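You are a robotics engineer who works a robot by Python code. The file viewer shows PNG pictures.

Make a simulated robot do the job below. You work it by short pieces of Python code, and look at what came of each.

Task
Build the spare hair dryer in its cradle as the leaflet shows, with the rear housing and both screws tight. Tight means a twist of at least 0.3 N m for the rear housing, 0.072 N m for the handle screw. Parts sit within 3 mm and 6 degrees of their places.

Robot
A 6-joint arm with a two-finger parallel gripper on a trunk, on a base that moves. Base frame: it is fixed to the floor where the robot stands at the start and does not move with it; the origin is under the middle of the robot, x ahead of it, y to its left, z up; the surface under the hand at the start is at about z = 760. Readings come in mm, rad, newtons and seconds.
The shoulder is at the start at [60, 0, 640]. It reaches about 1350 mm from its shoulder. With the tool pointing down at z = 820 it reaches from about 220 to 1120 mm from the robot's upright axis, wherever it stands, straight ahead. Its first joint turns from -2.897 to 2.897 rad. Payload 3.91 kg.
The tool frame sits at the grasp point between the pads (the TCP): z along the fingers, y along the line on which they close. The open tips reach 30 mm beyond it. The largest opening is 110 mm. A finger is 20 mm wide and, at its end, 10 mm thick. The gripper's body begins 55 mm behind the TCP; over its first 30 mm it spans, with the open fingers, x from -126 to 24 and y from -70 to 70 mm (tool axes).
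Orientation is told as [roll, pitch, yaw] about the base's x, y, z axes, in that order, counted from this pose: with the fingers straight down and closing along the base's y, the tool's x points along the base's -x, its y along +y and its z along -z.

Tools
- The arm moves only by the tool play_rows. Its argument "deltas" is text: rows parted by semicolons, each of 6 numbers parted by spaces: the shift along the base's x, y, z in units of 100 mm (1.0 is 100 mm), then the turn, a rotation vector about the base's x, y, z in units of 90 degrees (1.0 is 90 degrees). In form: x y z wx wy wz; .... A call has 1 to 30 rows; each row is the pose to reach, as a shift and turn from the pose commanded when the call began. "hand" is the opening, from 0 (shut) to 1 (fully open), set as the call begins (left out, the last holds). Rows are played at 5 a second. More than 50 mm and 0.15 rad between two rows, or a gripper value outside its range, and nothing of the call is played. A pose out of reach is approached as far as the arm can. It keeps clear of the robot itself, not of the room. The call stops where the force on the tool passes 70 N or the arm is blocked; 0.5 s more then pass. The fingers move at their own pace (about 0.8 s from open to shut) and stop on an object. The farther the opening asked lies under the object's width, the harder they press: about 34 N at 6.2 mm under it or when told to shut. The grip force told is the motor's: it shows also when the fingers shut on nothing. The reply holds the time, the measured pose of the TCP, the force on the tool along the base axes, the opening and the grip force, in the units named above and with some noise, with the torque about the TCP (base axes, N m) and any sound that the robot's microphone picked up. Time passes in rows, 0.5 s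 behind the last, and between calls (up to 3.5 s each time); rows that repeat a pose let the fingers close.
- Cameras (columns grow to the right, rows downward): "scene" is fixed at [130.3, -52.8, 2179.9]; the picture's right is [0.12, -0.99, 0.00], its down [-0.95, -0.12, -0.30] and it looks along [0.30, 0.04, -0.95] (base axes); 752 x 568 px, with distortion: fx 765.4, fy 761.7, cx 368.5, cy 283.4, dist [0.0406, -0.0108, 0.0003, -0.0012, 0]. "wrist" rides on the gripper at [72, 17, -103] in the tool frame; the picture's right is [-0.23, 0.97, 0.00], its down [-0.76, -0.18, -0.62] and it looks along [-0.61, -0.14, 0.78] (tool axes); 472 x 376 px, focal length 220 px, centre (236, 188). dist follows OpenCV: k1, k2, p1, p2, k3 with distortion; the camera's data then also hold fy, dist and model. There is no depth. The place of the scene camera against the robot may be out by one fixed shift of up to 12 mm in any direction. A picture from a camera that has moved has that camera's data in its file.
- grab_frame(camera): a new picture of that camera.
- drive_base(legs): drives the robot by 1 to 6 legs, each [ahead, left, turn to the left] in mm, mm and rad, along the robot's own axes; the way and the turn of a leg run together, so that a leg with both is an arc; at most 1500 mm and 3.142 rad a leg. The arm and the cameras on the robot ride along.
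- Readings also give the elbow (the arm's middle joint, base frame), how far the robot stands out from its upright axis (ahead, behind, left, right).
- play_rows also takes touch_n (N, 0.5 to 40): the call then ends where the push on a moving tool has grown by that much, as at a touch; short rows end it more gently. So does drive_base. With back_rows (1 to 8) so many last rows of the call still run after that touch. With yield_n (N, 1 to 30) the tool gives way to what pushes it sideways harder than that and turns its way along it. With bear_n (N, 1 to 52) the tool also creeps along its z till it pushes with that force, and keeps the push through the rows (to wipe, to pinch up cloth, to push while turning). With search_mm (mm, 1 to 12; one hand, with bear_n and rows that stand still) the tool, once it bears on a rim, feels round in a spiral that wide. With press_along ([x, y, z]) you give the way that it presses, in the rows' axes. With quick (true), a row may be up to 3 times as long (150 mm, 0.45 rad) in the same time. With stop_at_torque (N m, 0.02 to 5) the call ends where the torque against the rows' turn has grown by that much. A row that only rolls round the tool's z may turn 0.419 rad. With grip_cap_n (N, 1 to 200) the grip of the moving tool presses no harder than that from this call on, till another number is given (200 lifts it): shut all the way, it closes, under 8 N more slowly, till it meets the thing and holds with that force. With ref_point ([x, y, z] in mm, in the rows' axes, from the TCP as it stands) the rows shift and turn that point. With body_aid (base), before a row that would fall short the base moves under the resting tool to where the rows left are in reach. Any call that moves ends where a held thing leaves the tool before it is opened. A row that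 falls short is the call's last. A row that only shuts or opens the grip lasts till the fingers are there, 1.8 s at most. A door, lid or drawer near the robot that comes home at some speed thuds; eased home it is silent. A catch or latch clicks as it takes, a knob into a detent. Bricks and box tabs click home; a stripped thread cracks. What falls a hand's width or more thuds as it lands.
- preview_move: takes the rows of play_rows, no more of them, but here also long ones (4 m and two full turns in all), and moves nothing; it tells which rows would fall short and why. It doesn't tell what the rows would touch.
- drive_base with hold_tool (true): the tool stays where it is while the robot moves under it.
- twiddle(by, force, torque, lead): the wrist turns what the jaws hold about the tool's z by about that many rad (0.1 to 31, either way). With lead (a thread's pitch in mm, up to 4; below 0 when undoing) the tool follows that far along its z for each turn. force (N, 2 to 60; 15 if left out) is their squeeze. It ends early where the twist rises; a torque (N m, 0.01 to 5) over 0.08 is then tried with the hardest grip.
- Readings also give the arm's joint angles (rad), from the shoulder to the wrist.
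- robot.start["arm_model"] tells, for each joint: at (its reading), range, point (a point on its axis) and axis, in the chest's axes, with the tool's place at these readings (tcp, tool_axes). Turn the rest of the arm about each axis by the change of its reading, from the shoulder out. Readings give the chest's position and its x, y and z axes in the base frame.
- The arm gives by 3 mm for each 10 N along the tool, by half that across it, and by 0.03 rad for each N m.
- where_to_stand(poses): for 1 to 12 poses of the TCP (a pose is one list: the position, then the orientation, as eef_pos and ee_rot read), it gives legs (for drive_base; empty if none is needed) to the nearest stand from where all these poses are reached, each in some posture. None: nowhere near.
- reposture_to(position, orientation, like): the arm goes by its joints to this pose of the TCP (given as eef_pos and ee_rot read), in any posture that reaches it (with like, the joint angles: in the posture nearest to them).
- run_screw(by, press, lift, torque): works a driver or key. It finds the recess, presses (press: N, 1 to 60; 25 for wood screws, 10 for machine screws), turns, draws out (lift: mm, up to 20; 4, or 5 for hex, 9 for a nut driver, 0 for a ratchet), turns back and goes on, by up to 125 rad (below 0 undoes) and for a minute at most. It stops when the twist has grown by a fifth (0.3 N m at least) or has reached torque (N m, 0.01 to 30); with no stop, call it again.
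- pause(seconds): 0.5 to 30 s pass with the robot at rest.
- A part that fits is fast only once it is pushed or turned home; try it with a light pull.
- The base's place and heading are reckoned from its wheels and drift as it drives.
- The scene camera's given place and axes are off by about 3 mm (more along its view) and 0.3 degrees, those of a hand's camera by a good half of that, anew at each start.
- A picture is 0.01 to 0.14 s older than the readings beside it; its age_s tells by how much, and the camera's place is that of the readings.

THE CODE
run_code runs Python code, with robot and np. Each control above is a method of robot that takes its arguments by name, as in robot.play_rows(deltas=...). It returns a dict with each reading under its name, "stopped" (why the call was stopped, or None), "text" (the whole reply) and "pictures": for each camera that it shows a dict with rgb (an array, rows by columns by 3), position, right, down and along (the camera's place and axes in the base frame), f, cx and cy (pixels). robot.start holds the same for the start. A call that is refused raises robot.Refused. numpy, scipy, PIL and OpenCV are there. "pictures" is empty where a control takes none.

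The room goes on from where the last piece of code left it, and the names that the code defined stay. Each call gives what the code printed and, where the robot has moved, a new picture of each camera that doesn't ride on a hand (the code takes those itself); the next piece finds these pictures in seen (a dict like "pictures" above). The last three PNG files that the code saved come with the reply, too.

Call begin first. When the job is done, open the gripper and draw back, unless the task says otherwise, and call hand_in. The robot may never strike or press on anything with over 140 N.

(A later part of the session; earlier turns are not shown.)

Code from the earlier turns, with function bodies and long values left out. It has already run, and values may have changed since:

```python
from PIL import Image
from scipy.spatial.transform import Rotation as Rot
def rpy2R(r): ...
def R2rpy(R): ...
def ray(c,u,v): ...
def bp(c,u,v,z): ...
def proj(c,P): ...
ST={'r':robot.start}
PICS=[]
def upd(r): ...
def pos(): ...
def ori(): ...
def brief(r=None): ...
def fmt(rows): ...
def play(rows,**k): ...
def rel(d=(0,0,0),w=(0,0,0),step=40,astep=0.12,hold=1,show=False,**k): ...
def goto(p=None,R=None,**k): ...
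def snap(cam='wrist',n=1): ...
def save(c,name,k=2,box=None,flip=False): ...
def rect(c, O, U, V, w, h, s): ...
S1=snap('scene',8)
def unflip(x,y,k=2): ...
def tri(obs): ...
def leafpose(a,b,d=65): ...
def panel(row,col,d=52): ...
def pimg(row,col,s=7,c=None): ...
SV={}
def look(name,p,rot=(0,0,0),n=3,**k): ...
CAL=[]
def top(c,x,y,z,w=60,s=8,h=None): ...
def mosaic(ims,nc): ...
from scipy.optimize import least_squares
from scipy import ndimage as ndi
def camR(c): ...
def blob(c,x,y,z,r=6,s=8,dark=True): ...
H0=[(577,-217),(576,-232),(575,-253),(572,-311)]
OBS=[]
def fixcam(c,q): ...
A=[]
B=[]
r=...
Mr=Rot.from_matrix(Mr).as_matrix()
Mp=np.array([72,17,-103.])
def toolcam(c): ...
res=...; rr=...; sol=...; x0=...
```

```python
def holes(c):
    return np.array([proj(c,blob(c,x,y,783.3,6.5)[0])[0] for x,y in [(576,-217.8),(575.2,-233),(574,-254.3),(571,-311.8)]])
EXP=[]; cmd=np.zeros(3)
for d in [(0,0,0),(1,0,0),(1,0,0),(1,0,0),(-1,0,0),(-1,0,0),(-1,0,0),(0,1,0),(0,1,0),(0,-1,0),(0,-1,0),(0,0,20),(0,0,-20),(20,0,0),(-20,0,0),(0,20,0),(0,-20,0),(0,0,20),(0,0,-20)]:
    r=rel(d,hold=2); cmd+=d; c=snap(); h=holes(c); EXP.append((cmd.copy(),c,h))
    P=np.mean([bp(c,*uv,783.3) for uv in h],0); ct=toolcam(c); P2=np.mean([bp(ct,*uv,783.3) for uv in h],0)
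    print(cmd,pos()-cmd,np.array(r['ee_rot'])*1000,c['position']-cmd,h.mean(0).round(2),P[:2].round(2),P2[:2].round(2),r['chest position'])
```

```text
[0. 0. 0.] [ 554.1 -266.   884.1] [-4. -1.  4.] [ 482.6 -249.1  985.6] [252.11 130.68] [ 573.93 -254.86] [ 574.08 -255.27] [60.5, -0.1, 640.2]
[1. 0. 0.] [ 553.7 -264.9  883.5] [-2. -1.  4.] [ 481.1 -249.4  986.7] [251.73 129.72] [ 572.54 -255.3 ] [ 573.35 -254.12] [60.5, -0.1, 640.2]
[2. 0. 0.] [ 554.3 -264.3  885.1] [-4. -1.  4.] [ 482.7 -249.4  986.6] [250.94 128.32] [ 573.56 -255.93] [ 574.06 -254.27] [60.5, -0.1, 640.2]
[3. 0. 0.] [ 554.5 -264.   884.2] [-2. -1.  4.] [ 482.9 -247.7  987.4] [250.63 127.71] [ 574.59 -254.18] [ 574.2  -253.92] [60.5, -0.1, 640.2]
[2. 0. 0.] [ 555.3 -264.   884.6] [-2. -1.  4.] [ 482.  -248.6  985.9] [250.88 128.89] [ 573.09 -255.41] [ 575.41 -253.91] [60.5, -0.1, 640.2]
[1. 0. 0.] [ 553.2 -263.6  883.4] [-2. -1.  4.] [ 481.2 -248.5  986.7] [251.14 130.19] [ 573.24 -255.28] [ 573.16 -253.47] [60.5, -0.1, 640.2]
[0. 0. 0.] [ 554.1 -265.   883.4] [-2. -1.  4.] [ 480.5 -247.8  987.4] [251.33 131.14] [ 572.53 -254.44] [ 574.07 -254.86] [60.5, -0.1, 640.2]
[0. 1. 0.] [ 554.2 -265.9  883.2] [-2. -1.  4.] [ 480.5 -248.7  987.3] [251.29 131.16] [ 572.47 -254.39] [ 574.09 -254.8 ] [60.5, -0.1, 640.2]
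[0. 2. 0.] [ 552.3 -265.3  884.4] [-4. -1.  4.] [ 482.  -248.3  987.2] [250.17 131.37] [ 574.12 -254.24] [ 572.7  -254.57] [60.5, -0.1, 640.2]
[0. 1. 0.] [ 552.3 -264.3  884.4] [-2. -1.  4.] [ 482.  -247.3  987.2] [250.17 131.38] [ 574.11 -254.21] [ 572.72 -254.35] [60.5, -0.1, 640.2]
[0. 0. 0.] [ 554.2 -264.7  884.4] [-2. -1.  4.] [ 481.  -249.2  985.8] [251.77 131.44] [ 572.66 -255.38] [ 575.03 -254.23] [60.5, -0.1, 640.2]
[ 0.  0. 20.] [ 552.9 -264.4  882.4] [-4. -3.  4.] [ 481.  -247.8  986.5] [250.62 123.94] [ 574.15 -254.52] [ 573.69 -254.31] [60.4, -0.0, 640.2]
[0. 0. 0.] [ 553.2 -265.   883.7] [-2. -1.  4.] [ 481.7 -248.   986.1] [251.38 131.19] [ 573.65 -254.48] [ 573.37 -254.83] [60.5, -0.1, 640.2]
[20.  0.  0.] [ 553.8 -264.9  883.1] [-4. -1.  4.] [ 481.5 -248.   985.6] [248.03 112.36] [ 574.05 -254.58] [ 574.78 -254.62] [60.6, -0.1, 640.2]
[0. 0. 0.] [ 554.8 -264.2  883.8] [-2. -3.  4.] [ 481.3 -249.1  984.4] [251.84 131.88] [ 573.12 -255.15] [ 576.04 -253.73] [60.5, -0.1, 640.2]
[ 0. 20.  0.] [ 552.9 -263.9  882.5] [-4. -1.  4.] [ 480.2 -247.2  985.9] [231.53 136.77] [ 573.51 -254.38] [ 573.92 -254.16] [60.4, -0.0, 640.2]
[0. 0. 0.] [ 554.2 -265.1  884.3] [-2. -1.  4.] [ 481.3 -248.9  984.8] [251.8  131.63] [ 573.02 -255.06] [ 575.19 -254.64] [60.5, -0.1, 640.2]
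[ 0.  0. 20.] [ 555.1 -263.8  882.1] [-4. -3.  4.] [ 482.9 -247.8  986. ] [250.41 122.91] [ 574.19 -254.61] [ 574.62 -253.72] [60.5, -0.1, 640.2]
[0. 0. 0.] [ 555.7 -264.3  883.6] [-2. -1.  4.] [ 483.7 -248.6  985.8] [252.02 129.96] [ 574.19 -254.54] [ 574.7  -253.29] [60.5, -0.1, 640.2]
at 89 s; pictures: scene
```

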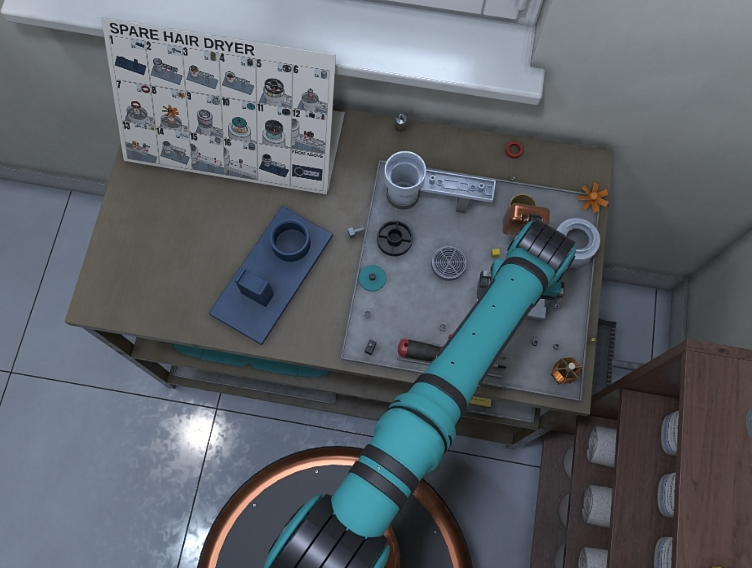

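```python
for cmd,c,h in EXP[:19]:
    Rt=camR(c)@Mr.T
    print(cmd,(R2rpy(c['R'])*1000).round(1),(R2rpy(Rot.from_matrix(Rt).as_matrix())*1000).round(1), (c['position']-c['R']@Mp-cmd).round(1),(c['tcp']-cmd).round(1))
print(np.mean([c['position']-c['R']@Mp-c['tcp'] for _,c,_ in EXP],0))
print(ST['r']['text'])
```

```text
[0. 0. 0.] [-4. -1.  4.] [-2.  -0.1  5.8] [ 554.8 -266.2  882.7] [ 554.1 -266.   884.1]
[1. 0. 0.] [-2. -1.  4.] [-1.6  1.1  5.7] [ 553.3 -266.3  883.8] [ 553.7 -264.9  883.5]
[2. 0. 0.] [-4. -1.  4.] [-1.4  0.9  3.6] [ 554.9 -266.5  883.7] [ 554.3 -264.3  885.1]
[3. 0. 0.] [-2. -1.  4.] [-1.1  0.3  5.9] [ 555.1 -264.6  884.5] [ 554.5 -264.   884.2]
[2. 0. 0.] [-2. -1.  4.] [-2.6  1.1  5.1] [ 554.2 -265.5  883. ] [ 555.3 -264.   884.6]
[1. 0. 0.] [-2. -1.  4.] [-1.6  0.1  3.2] [ 553.4 -265.4  883.8] [ 553.2 -263.6  883.4]
[0. 0. 0.] [-2. -1.  4.] [-1.9  1.5  5.6] [ 552.7 -264.7  884.5] [ 554.1 -265.   883.4]
[0. 1. 0.] [-2. -1.  4.] [-1.9  1.6  5.6] [ 552.7 -265.6  884.4] [ 554.2 -265.9  883.2]
[0. 2. 0.] [-4. -1.  4.] [-2.2  0.7  4.7] [ 554.2 -265.4  884.3] [ 552.3 -265.3  884.4]
[0. 1. 0.] [-2. -1.  4.] [-2.   0.8  4.6] [ 554.2 -264.2  884.3] [ 552.3 -264.3  884.4]
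[0. 0. 0.] [-2. -1.  4.] [-1.2  1.7  4.5] [ 553.2 -266.1  882.9] [ 554.2 -264.7  884.4]
[ 0.  0. 20.] [-4. -3.  4.] [-2.3 -0.7  3.6] [ 553.4 -264.9  883.8] [ 552.9 -264.4  882.4]
[0. 0. 0.] [-2. -1.  4.] [-2.  -0.3  6.7] [ 553.9 -264.9  883.2] [ 553.2 -265.   883.7]
[20.  0.  0.] [-4. -1.  4.] [-3.3  1.1  5.5] [ 553.7 -265.1  882.7] [ 553.8 -264.9  883.1]
[0. 0. 0.] [-2. -3.  4.] [-0.6  0.3  4.2] [ 553.7 -266.   881.7] [ 554.8 -264.2  883.8]
[ 0. 20.  0.] [-4. -1.  4.] [-3.2 -0.4  4.8] [ 552.4 -264.3  883. ] [ 552.9 -263.9  882.5]
[0. 0. 0.] [-2. -1.  4.] [-2.2  0.4  6.8] [ 553.5 -265.8  881.9] [ 554.2 -265.1  884.3]
[ 0.  0. 20.] [-4. -3.  4.] [-3.   1.2  4.4] [ 555.3 -264.9  883.3] [ 555.1 -263.8  882.1]
[0. 0. 0.] [-2. -1.  4.] [-2.4  0.5  4.2] [ 555.9 -265.5  882.9] [ 555.7 -264.3  883.6]
[-0.043 -0.772 -0.295]
time_s: 89.0
eef_pos: [555.7, -264.3, 883.6]
ee_rot: [-0.002, -0.001, 0.004]
wrist_force: [0.5, 0.1, 0.0]
mean force: [0.51, -0.14, -0.81]
torque: [-0.03, 0.02, 0.02]
grip_width: 109.8
gripper_force: 0.2
joint angles: [0.492, -0.03, 0.0, 1.95, -0.002, 1.218, -0.496]
elbow: [87.2, -14.0, 1233.8]
joints allow a turn about the tool's z of: [3.491, -2.443]
robot x, y, heading: [-2.4, -2.6, 0.0]
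stands out: [683.0, 305.0, 305.0, 335.0]
chest position: [60.5, -0.1, 640.2]
chest axes: [[1.0, 0.0, -0.0026], [0.0, 1.0, 0.0009], [0.0026, -0.0009, 1.0]]
at 89 s; pictures: none, as the robot has not moved
```

```python
TR={'p':np.array([554.0,-264.9,883.6]),'R':rpy2R([-0.003,-0.001,0.004]),'v':0.1,'vr':1e-6}
def resync(r=None,v=1.0):
    TR['p']=pos(); TR['R']=ori(); TR['v']=v; TR['vr']=1e-5
def play(rows,free=None,**k):
    r=upd(robot.play_rows(deltas=fmt(rows),**k))
    special=any(x in k for x in ('bear_n','yield_n','search_mm','ref_point'))
    if r['stopped'] or special: resync()
    else:
        d=np.array(rows[-1],float)
        TR['p']=TR['p']+d[:3]; TR['R']=Rot.from_rotvec(d[3:]).as_matrix()@TR['R']
        TR['v']+=0.01+min(0.05,np.linalg.norm(d[:3])/4000); TR['vr']+=2e-7
        if free is None: free=np.linalg.norm(np.array(r['wrist_force'])-F0[0])<2.5
        if free:
            e=pos()-TR['p']
            if np.linalg.norm(e)>5: print('!! track err',e); TR['v']=4
            K=TR['v']/(TR['v']+0.85); TR['p']=TR['p']+K*e; TR['v']*=1-K
            K=TR['vr']/(TR['vr']+1.6e-5); er=Rot.from_matrix(ori()@TR['R'].T).as_rotvec()
            TR['R']=Rot.from_rotvec(K*er).as_matrix()@TR['R']; TR['vr']*=1-K
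    return r
F0=[np.zeros(3)]
def goto(p=None,R=None,**k):
    d=np.zeros(3) if p is None else np.array(p,float)-TR['p']
    if R is not None and np.shape(R)==(3,): R=rpy2R(R)
    w=np.zeros(3)
    if R is not None:
        w=Rot.from_matrix(R@TR['R'].T).as_rotvec()
        # large yaw: never wrap through 180
        dy=R2rpy(R)[2]-R2rpy(TR['R'])[2]
        if abs(dy)>2.9 and abs(R[2,2]+1)<0.1 and abs(TR['R'][2,2]+1)<0.1:
            rel(d/2,[0,0,dy/2],**{**k,'hold':0,'show':False}); return goto(p,R,**k)
    return rel(d,w,**k)
_snap0=snap
def snap(cam='wrist',n=1):
    c=_snap0(cam,n); c['cmd']=TR['p'].copy(); c['cmdR']=TR['R'].copy(); c['w']=ST['r']['grip_width']; c['q']=ST['r']['joint angles']; return c
AX=[]
for z in (900,868):
    goto([575,-262,z+10],[0,0,-2.0],astep=0.15); goto([575,-262,z],[0,0,-2.0],hold=3)
    g=[]
    for i in range(9):
        if i: rel(w=-ori()[:,2]*0.5,hold=2,astep=0.15)
        g.append(snap(n=1))
    AX.append(g); print([c['q'][:6] for c in g[::4]])
Image.fromarray(mosaic([top(c,575,-275,783,170,2,80) for g in AX for c in g],3)).save('a.png')
brief()
```

```text
[[0.471, -0.01, 0.0, 1.895, 0.002, 1.251], [0.471, -0.009, 0.0, 1.894, 0.002, 1.251], [0.475, -0.014, 0.0, 1.899, 0.01, 1.248]]
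[[0.469, 0.003, 0.0, 1.941, 0.0, 1.192], [0.475, 0.003, 0.0, 1.943, 0.007, 1.192], [0.475, 0.005, 0.0, 1.941, 0.014, 1.197]]
t 123.5 pos [ 575.3 -261.5  868.5] rot [-0.006 -0.011  2.001] F [-0.3 -0.6 -0.4] T [-0.03 -0.01  0.03] w 109.8 gf 0.0 stop None
   | mean force: [-0.27, 0.29, -0.01]
   | joints allow a turn about the tool's z of: [5.411, -0.524]
at 124 s; pictures: scene, a.png
```

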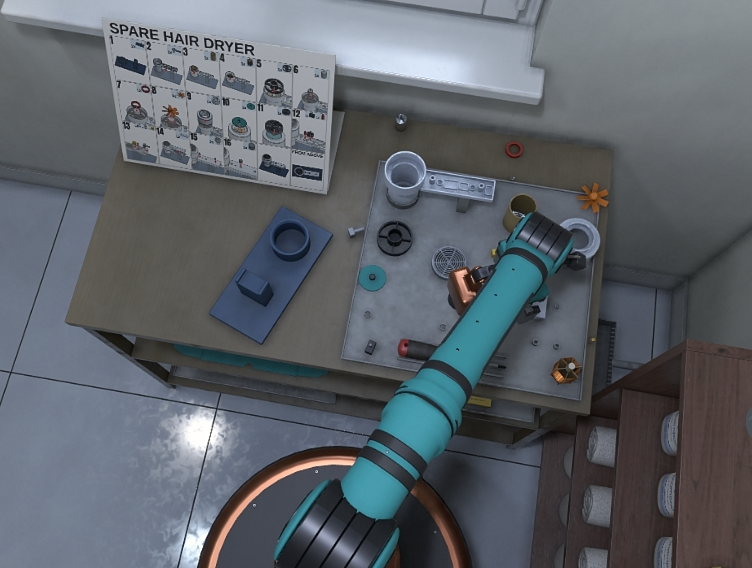

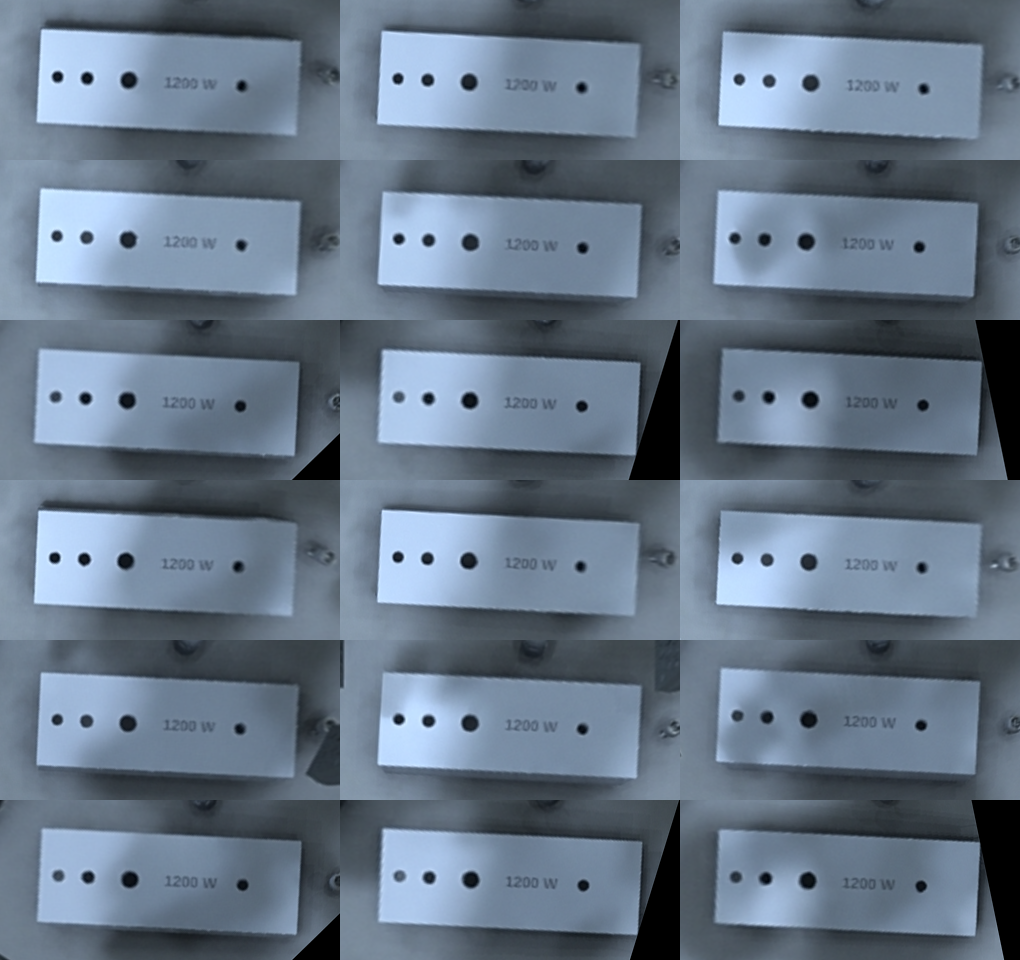

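```python
def fused(c):
    Rc=Rot.from_matrix(camR(c)@Mr.T); Rt=Rot.from_matrix(c['R'])
    Rc=Rc*Rot.from_rotvec(DR0)
    Rf=Rt*Rot.from_rotvec(0.4*(Rt.inv()*Rc).as_rotvec()); Rf=Rf.as_matrix()
    p2=c['position']-Rf@(Mp+DP0)
    ps=[c['tcp'],p2]
    if 'cmd' in c and c.get('usecmd',True) and np.linalg.norm(c['cmd']-c['tcp'])<3.5: ps.append(c['cmd'])
    return np.mean(ps,0),Rf
WP=[c for c in PICS if c['cam']=='wrist']+[e[1] for e in EXP]
DR0=np.mean([(Rot.from_matrix(camR(c)@Mr.T).inv()*Rot.from_matrix(c['R'])).as_rotvec() for c in WP],0)
DP0=np.mean([c['R'].T@(c['position']-c['tcp'])-Mp for c in WP],0)
print(DR0,DP0, np.std([c['R'].T@(c['position']-c['tcp'])-Mp for c in WP],0))
VW=CAL+[e[1] for e in EXP[10:]]+AX[0]+AX[1]
HO=[holes(c) for c in VW]; FU=[fused(c) for c in VW]
def mkcam(p,R,q,c=None):
    c2=dict(c) if c else {}
    c2['position']=p+R@(Mp+q[:3]); c2['right'],c2['down'],c2['along']=(R@Rot.from_rotvec(q[3:6]).as_matrix()@Mr).T
    c2['f']=219.9*(1+q[6]); c2['cx']=236+q[7]; c2['cy']=188+q[8]; c2['tp']=p; c2['tR']=R
    return c2
def ba(sig):
    n=len(VW)
    def res(x):
        q=x[:9]; P=x[9:21].reshape(-1,3); e=x[21:].reshape(n,6); out=[]
        for i in range(n):
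            c=mkcam(FU[i][0]+e[i,:3],Rot.from_rotvec(e[i,3:]).as_matrix()@FU[i][1],q)
            out.append((proj(c,P)-HO[i]).ravel()/0.1)
        return np.r_[np.concatenate(out),(e/np.array([.5,.5,.5,.001,.001,.001])).ravel(),q/sig]
    x0=np.r_[np.zeros(9),np.array([[576,-217.8,783],[575.2,-233,783],[574,-254.3,783],[571,-311.8,783]]).ravel(),np.zeros(6*n)]
    s=least_squares(res,x0,x_scale='jac'); sd=np.sqrt(np.diag(np.linalg.inv(s.jac.T@s.jac)))
    print('q',s.x[:9].round(4),'\nsd',sd[:12].round(4),'\n',s.x[9:21].reshape(-1,3),'px',s.fun[:8*n].std()*.1,'e',s.x[21:].reshape(n,6).std(0))
    return s.x[:9],s.x[9:21].reshape(-1,3)
qa,Pa=ba(np.array([2,2,2.5,.004,.004,.004,1e-4,.5,.5]))
qb,Pb=ba(np.array([2,2,2.5,.004,.004,.004,.01,.5,.5]))
for q in (qa,qb):
    c=mkcam(np.zeros(3),np.eye(3),q); print(proj(c,[[0,0,0],[0,0,30],[0,0,60],[0,0,100],[10,55,30],[-10,55,30],[10,-55,30],[-10,-55,30]]))
c=AX[0][4]
save(c,'a.png',12,(125,90,185,160)); save(c,'b.png',12,(300,90,360,160))
```

```text
[ 0.001 -0.002  0.001] [ 0.285 -0.539  0.338] [0.95  0.84  0.961]
q [ 1.149  0.319 -1.091 -0.     0.     0.002  0.    -0.227 -0.205] 
sd [0.44  0.442 1.286 0.002 0.002 0.003 0.    0.323 0.31  0.184 0.205 0.951] 
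 [[ 576.17  -218.288  782.819]
 [ 575.406 -233.221  782.742]
 [ 574.271 -254.252  782.606]
 [ 571.243 -311.092  782.56 ]] px 0.045671987616020454 e [0.351 0.343 0.318 0.    0.    0.   ]
q [ 1.226  0.334 -1.221 -0.     0.     0.002  0.002 -0.223 -0.094] 
sd [0.47  0.444 1.316 0.002 0.002 0.003 0.004 0.324 0.389 0.184 0.22  0.961] 
 [[ 576.174 -218.326  782.754]
 [ 575.409 -233.248  782.685]
 [ 574.272 -254.261  782.556]
 [ 571.249 -311.052  782.493]] px 0.04552805793222858 e [0.352 0.344 0.319 0.    0.    0.   ]
[[235.722 177.226]
 [235.724 151.736]
 [235.726 133.071]
 [235.727 114.782]
 [317.495 120.132]
 [317.63  147.933]
 [155.761 155.449]
 [167.735 178.013]]
[[235.725 177.306]
 [235.726 151.797]
 [235.726 133.114]
 [235.727 114.801]
 [317.557 120.168]
 [317.701 147.988]
 [155.692 155.516]
 [167.673 178.101]]
at 124 s; pictures: a.png, b.png
```

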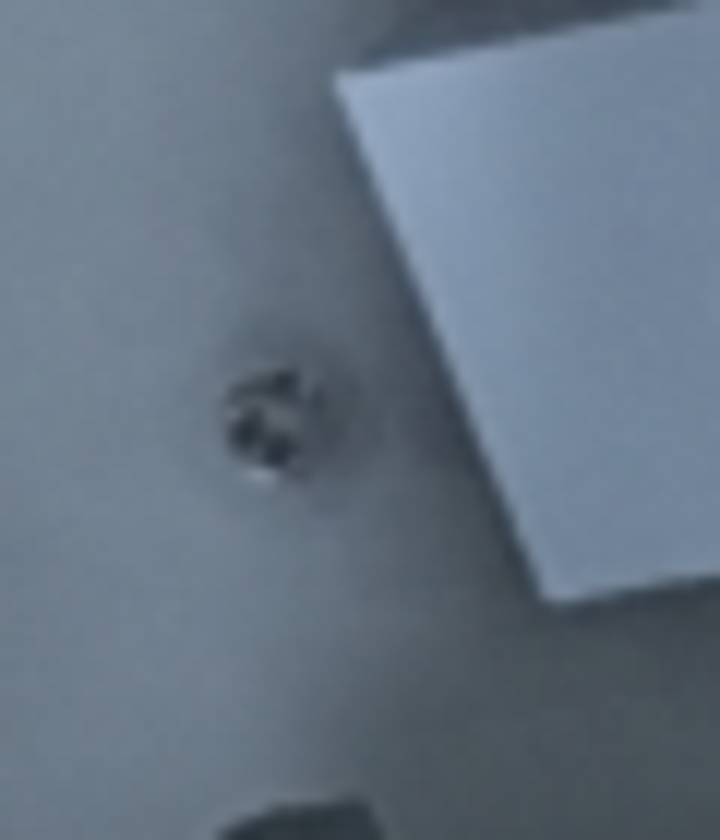

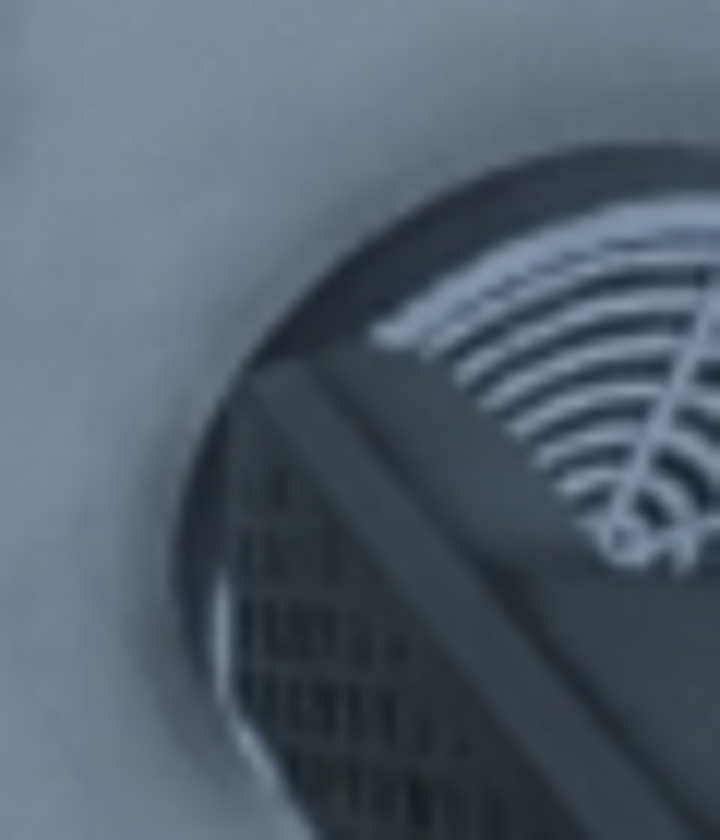

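```python
Q=qa.copy()
def cal(c):
    p,R=fused(c); return mkcam(p,R,Q,c)
def shot(n=2): 
    c=cal(snap(n=n)); c['raw']=PICS[-1]; return c
def view(c,P,w=40,s=12,gain=True):
    # picture square to the line of sight, centred on P, with world up (or camera's up) on top; w mm wide
    P=np.array(P,float); d=P-c['position']; d/=np.linalg.norm(d)
    r=np.cross(d,[0,0,1.]); 
    if np.linalg.norm(r)<0.05: r=-np.array(c['right'])
    r/=np.linalg.norm(r); dn=np.cross(d,r)
    im=rect(c,P-r*w/2-dn*w/2,r,dn,w,w,s)
    if gain: 
        im=im.astype(float); lo=np.percentile(im,0.5)*.7; im=np.clip((im-lo)/(np.percentile(im,99.7)-lo+1e-6)*245,0,255).astype(np.uint8)
    return im
def out(ims,nc,name='a.png'): Image.fromarray(mosaic(ims,nc)).save(name)
for n,(u,v) in dict(A=(556.5,306.5),B=(508.7,255.5),C=(512.7,178.2),fuse=(592.7,340)).items(): print(n,bp(S1,u,v,766))
def at(P,yaw,z,back=0,pitch=0,**k):
    # put TCP at height z, 'back' mm behind P along the heading
    h=np.array([np.cos(yaw),np.sin(yaw)])
    return goto(np.r_[np.array(P[:2])-back*h,z],[0,pitch,yaw],hold=2,**k)
goto([570,-330,890],[0,0,0.6])
A_=np.array([567,-358,766.]); ims=[]; SA=[]
for yaw,back,z in ((0.6,-25,815),(0.6,30,815),(1.5,20,815)):
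    r=at(A_,yaw,z,back); c=shot(3); SA.append(c); ims.append(view(c,A_))
goto(TR['p']+[0,0,70])
B_=np.array([668,-254,766.]); SB=[]
at(B_,1.2,885,0)
for yaw,back,z in ((1.2,-25,820),(1.2,30,820),(0.3,30,820)):
    r=at(B_,yaw,z,back); c=shot(3); SB.append(c); ims.append(view(c,B_))
goto(TR['p']+[0,0,90])
out(ims,3); brief()
```

```text
A [ 576.005 -361.105  766.   ]
B [ 669.14 -263.36  766.  ]
C [ 837.041 -260.038  766.   ]
fuse [ 518.177 -431.83   766.   ]
t 134.2 pos [ 670.5 -251.4  875.3] rot [-0.005  0.002  1.198] F [-1.1 -0.5  0.9] T [-0.06 -0.06  0.01] w 109.7 gf 0.0 stop stopped in row 3: the force on the tool passed its limit at 98 N (the readings are from after the stop); the commanded pose is now the measured one
   | joints allow a turn about the tool's z of: [4.538, -1.396]
   | stops so far: 1, the hardest at 98 N
   | stopped in row 3: the force on the tool passed its limit at 98 N (the readings are from after the stop); the commanded pose is now the measured one
t 135.2 pos [ 660.2 -275.   863.4] rot [-0.084  0.014  1.193] F [-0.8  0.4  0.7] T [ 0.01 -0.01  0.04] w 109.8 gf 0.0 stop stopped in row 4: the force on the tool passed its limit at 75 N (the readings are from after the stop); the commanded pose is now the measured one
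   | mean force: [-19.87, -6.65, 71.08]
   | joints allow a turn about the tool's z of: [4.538, -1.396]
   | stops so far: 2, the hardest at 98 N
   | stopped in row 4: the force on the tool passed its limit at 75 N (the readings are from after the stop); the commanded pose is now the measured one
t 139.9 pos [ 639.1 -262.   912.1] rot [0.008 0.002 0.299] F [-0.1  0.2  0. ] T [0.03 0.   0.01] w 109.8 gf 0.0 stop None
   | joints allow a turn about the tool's z of: [3.665, -2.269]
   | stops so far: 2, the hardest at 98 N
at 140 s; hardest force stop 98 N; pictures: scene, a.png
```

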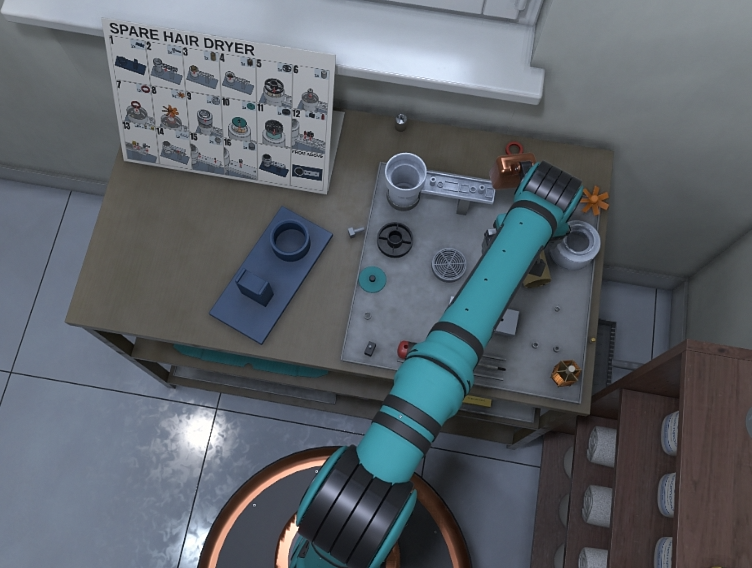

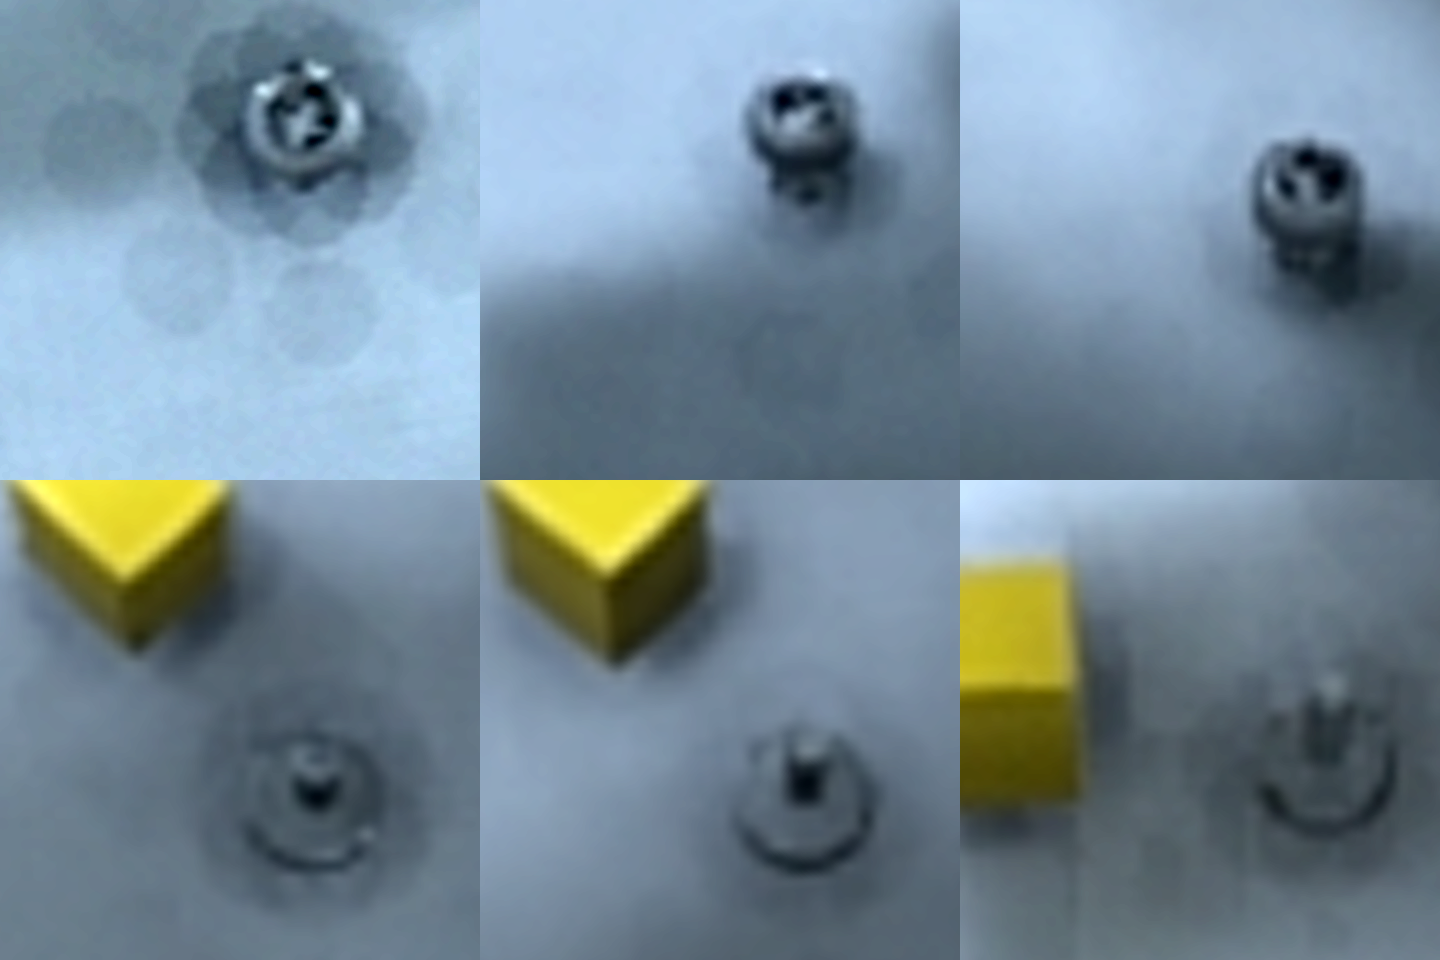

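```python
class Stop(Exception): pass
_play1=play
def play(rows,expect=False,**k):
    r=_play1(rows,**k)
    if r['stopped'] and not expect:
        brief(r); raise Stop(r['stopped'])
    return r
brief()
c=shot(); save(c,'w.png',3,(0,0,472,240),flip=True)
goto(TR['p']+[0,0,70],touch_n=8)
goto([560,200,1000],[0,0,0])
S2=snap('scene',8)
save(S2,'tray.png',4,(330,100,630,420))
```

```text
t 139.9 pos [ 639.1 -262.   912.1] rot [0.008 0.002 0.299] F [-0.1  0.2  0. ] T [0.03 0.   0.01] w 109.8 gf 0.0 stop None
   | joints allow a turn about the tool's z of: [3.665, -2.269]
   | stops so far: 2, the hardest at 98 N
at 147 s; pictures: scene, w.png, tray.png
```

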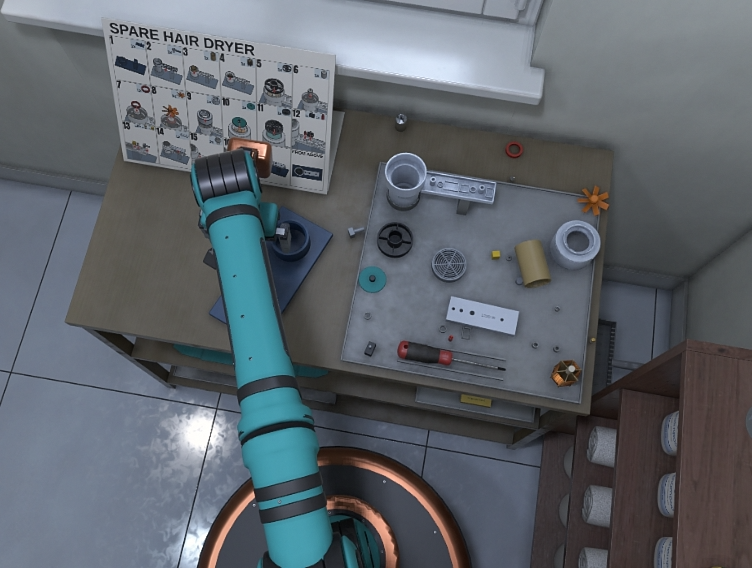

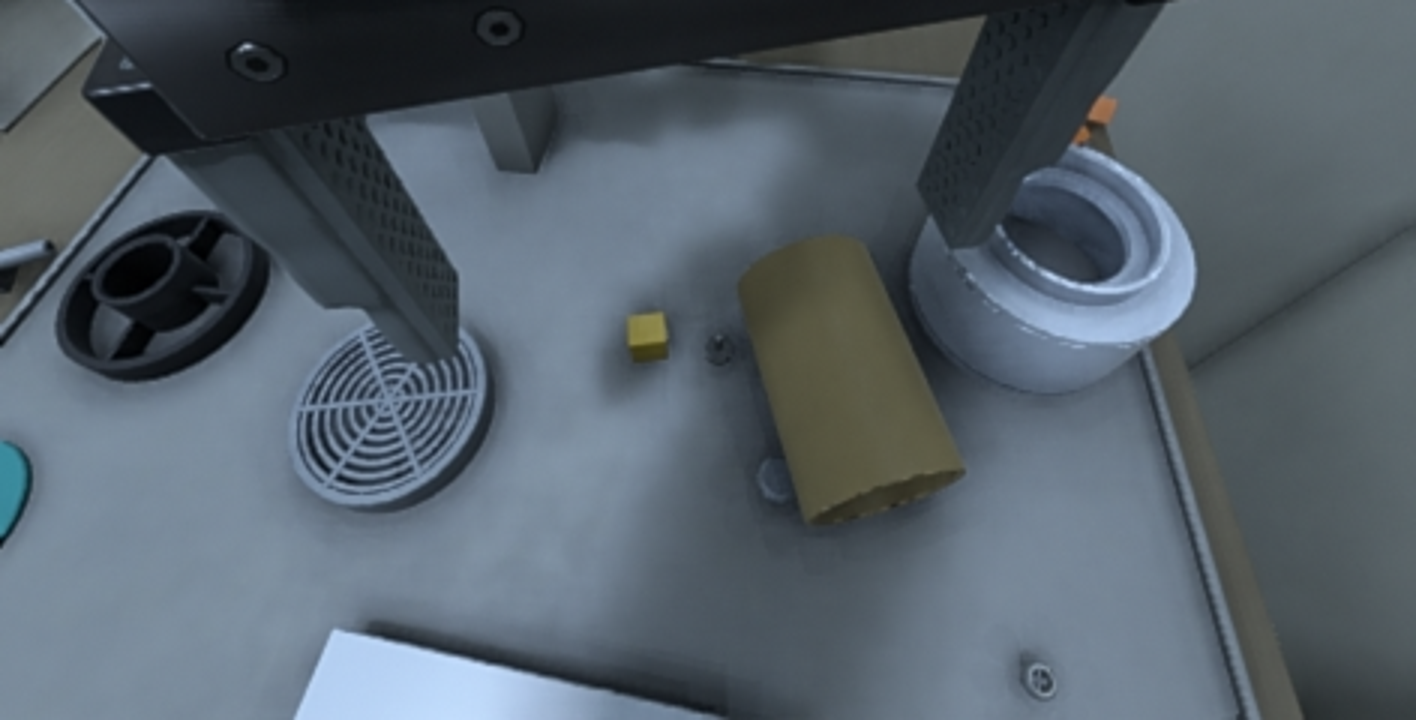

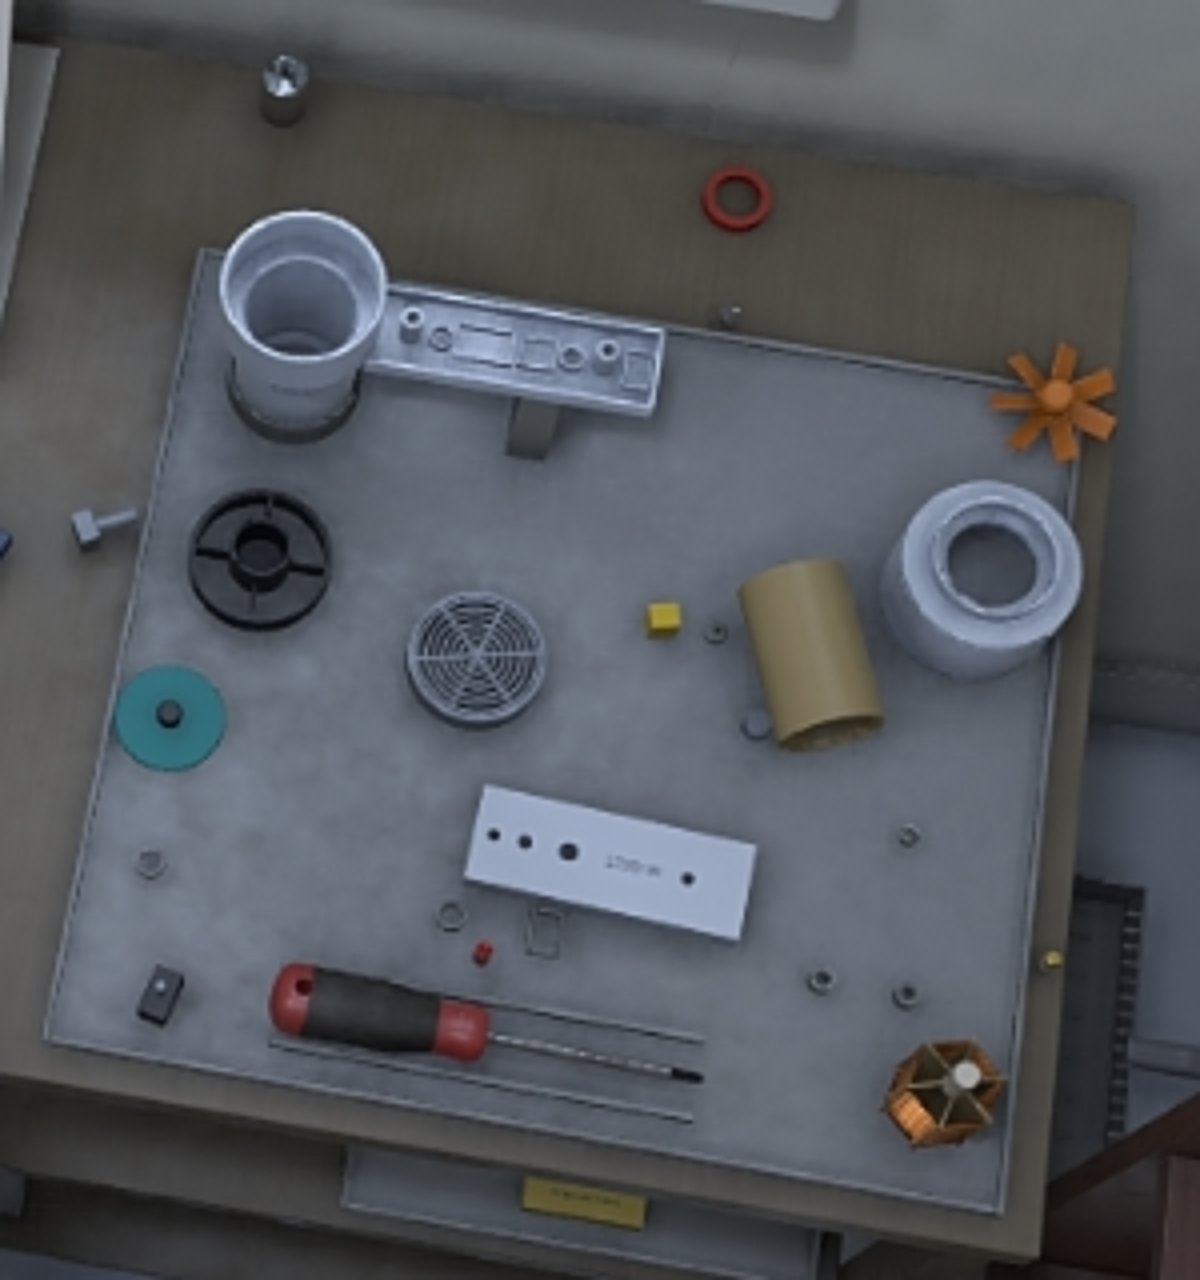

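```python
# scene camera correction from cover holes (before the mishap)
def sfix(c,d): 
    c2=dict(c); c2['position']=np.array(c['position'])+d; return c2
hs=[blob(S1,P[0]+4,P[1]-5,782.7,7)[0] for P in Pa[[0,2,3]]]
print(np.array(hs)-Pa[[0,2,3]])
def uf(x,y): return (472-x/3-.5,240-y/3-.5)
for k in SV: SV[k]=cal(SV[k]) if 'tp' not in SV[k] else SV[k]
DS=-np.mean(np.array(hs)-Pa[[0,2,3]],0); SC1=sfix(S1,DS); SC2=sfix(S2,DS)
def sp(x,y): return (330+x/4-.5,100+y/4-.5)
T=dict(
 housingtop=[(SC1,sp(302,278)),(SV['t1'],uf(551,195))],
 hend=[(SC1,sp(662,321)),(SV['t1'],uf(1042,171))],
 boss2=[(SC1,sp(605,342)),(SV['t2'],uf(315,375))],
 boss1=[(SC1,sp(409,311)),(SV['t1'],uf(719,186))],
 sleevetop=[(SV['t1'],uf(1208,193)),(SV['t2'],uf(623,420))],
 reartop=[(SV['t3'],uf(845,107)),(SV['t2'],uf(1012,488))],
 heatertop=[(SC1,sp(966,1064)),(SV['t4'],uf(988,369))],
 fantop=[(SC1,sp(1057,383)),(SV['t2'],uf(930,232)),(SV['t1'],uf(1296,101))],
 motortop=[(SC1,sp(286,70)),(SV['t2'],uf(33,163))],
 ring=[(SV['t1'],uf(926,58)),(SV['t2'],uf(568,163))],
 screwC=[(SC1,sp(731,312)),(SV['t2'],uf(578,273))],
 fuse=[(SC1,sp(1052,959)),(SV['t3'],uf(1155,584))],
 trayFR=[(SC1,sp(1000,1200)),(SV['t4'],uf(1080,551))],
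 tableFR=[(SC1,sp(1037,1258)),(SV['t4'],uf(1158,613))],
 tableBR=[(SC1,sp(1134,203)),(SV['t2'],uf(897,82))],
 shelf=[(SC1,(687,343)),(cal(WP[-1]),(0,0))][:1]+[(mkcam(np.array(robot.start['eef_pos']),rpy2R(robot.start['ee_rot']),Q),(52,46))],
 sill=[(SC1,(543.5,69)),(cal(PICS[0]),unflip(873,317))],
 sill2=[(SC1,(541,97)),(cal(PICS[0]),unflip(873,335))],
 sillL=[(SC1,(3,15)),(cal(PICS[0]),unflip(44,456))],
)
for k,o in T.items(): print(k,*tri(o))
# finger outline on the plane x=+10 (tool)
ct=mkcam(np.zeros(3),np.eye(3),Q)
def onplane(c,uv,p0,n):
    d=ray(c,*uv); o=c['position']; return o+d*((np.array(p0)-o)@n)/(d@np.array(n))
for xy in [(458,354),(438,362),(415,363),(365,310),(325,306),(272,252),(172,157),(255,135),(947,245),(978,244),(1022,178),(1058,162),(1075,125)]:
    print(xy,onplane(ct,uf(*xy),[10,0,0],np.array([1.,0,0])))
```

```text
[[ -1.219 -12.488  -0.119]
 [ -0.385   2.344   0.094]
 [ -0.515   2.14    0.14 ]]
housingtop [791.262 -39.811 848.29 ] [array([ 0.3, -0.1]), array([ 0.4, -0.3])]
hend [ 770.673 -212.019  856.934] [array([-0. ,  6.9]), array([ 5.1, 11. ])]
boss2 [ 773.285 -185.647  851.915] [array([ 0., -0.]), array([-0., -0.])]
boss1 [765.973 -93.02  873.334] [array([0.9, 0.9]), array([2.3, 1.2])]
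sleevetop [ 740.95  -272.433  844.658] [array([0.4, 0.6]), array([-0.3, -0.9])]
reartop [ 700.83  -383.181  825.873] [array([ 0.2, -0.1]), array([-0.3,  0.1])]
heatertop [ 442.91  -369.401  854.505] [array([0. , 0.5]), array([0.5, 1. ])]
fantop [ 807.145 -415.132  790.718] [array([0.3, 0.2]), array([ 0.4, -0.9]), array([0.2, 0.9])]
motortop [930.925 -19.16  802.901] [array([ 0.6, -1.1]), array([ 0.6, -1.7])]
ring [ 904.226 -259.537  766.043] [array([0.2, 0.7]), array([-0.2, -0.8])]
screwC [ 841.105 -256.915  761.906] [array([-0.,  0.]), array([-0. ,  0.1])]
fuse [ 516.864 -425.403  783.506] [array([ 0.8, -0.6]), array([ 0.6, -1.9])]
trayFR [ 400.339 -405.205  782.618] [array([ 0.4, -0.5]), array([ 0.2, -1.3])]
tableFR [ 379.173 -427.396  766.685] [array([ 0.7, -0.7]), array([ 0.3, -2. ])]
tableBR [ 928.325 -458.739  759.024] [array([0.3, 0.3]), array([0.4, 0.3])]
shelf [ 512.39  -584.821  659.996] [array([-30.8,  21.7]), array([-12.8,  28.9])]
sill [ 926.937 -274.543  982.568] [array([ 4.1, 12.5]), array([9.6, 4.2])]
sill2 [ 904.319 -272.501  954.36 ] [array([1.3, 3.9]), array([3.2, 1.3])]
sillL [944.923 723.478 977.229] [array([ 0.1, -0.1]), array([ 0.2, -0. ])]
(458, 354) [10.    55.155 27.702]
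(438, 362) [10.    59.667 29.375]
(415, 363) [10.    63.649 27.547]
(365, 310) [10.    63.841  2.892]
(325, 306) [10.    68.773 -1.038]
(272, 252) [ 10.     68.543 -18.882]
(172, 157) [ 10.     68.897 -41.597]
(255, 135) [ 10.     58.839 -42.977]
(947, 245) [ 10.    -53.811  26.322]
(978, 244) [ 10.    -62.572  29.251]
(1022, 178) [ 10.    -63.385   3.675]
(1058, 162) [ 10.    -70.003   0.341]
(1075, 125) [ 10.    -68.082 -11.434]
at 147 s; pictures: none, as the robot has not moved
```

```python
DS=np.array([0.45,-2.2,0]); SC1=sfix(S1,DS); SC2=sfix(S2,DS)
for k,o in T.items():
    o=[(SC1 if c.get('cam')=='scene' else c,uv) for c,uv in o]
    if k not in('shelf','hend'): print(k,*tri(o))
goto([620,-100,1060],[0,-0.75,0],hold=2); V1=shot()
goto([660,-250,980],[0,-0.75,0],hold=2); V2=shot()
save(V1,'a.png',3,(0,0,472,240),flip=True); save(V2,'b.png',3,(0,0,472,240),flip=True)
save(SC2,'c.png',4,(330,20,630,190))
```

```text
housingtop [785.185 -42.845 857.945] [array([-0.8,  0.3]), array([-1.3,  0.9])]
boss2 [ 769.266 -189.709  859.893] [array([ 0. , -0.1]), array([-0. , -0.1])]
boss1 [773.148 -96.765 860.933] [array([0.2, 0.2]), array([0.4, 0.2])]
sleevetop [ 740.95  -272.433  844.658] [array([0.4, 0.6]), array([-0.3, -0.9])]
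reartop [ 700.83  -383.181  825.873] [array([ 0.2, -0.1]), array([-0.3,  0.1])]
heatertop [ 447.287 -378.531  836.721] [array([0. , 0.2]), array([0.2, 0.4])]
fantop [ 809.257 -419.552  786.648] [array([-0.4, -0.1]), array([-1.2, -0.5]), array([0.7, 0.5])]
motortop [927.299 -23.852 807.296] [array([ 0.4, -0.7]), array([ 0.4, -1.1])]
ring [ 904.226 -259.537  766.043] [array([0.2, 0.7]), array([-0.2, -0.8])]
screwC [ 830.767 -258.838  780.902] [array([-0.1,  0.3]), array([-0. ,  0.5])]
fuse [ 517.597 -431.23   775.751] [array([ 0.1, -0.1]), array([ 0.1, -0.3])]
trayFR [ 401.565 -412.656  769.635] [array([0., 0.]), array([-0.,  0.])]
tableFR [ 379.558 -433.993  756.859] [array([ 0.2, -0.1]), array([ 0.1, -0.4])]
tableBR [ 934.442 -465.067  750.254] [array([-0.2, -0.3]), array([-0.4, -0.2])]
sill [ 929.168 -279.271  980.865] [array([ 3.9, 11.8]), array([9.1, 3.9])]
sill2 [ 906.525 -277.247  952.521] [array([1.1, 3.2]), array([2.6, 1.1])]
sillL [943.312 719.876 977.893] [array([-0.9,  0.3]), array([-1. ,  0.2])]
at 152 s; pictures: scene, a.png, b.png, c.png
```

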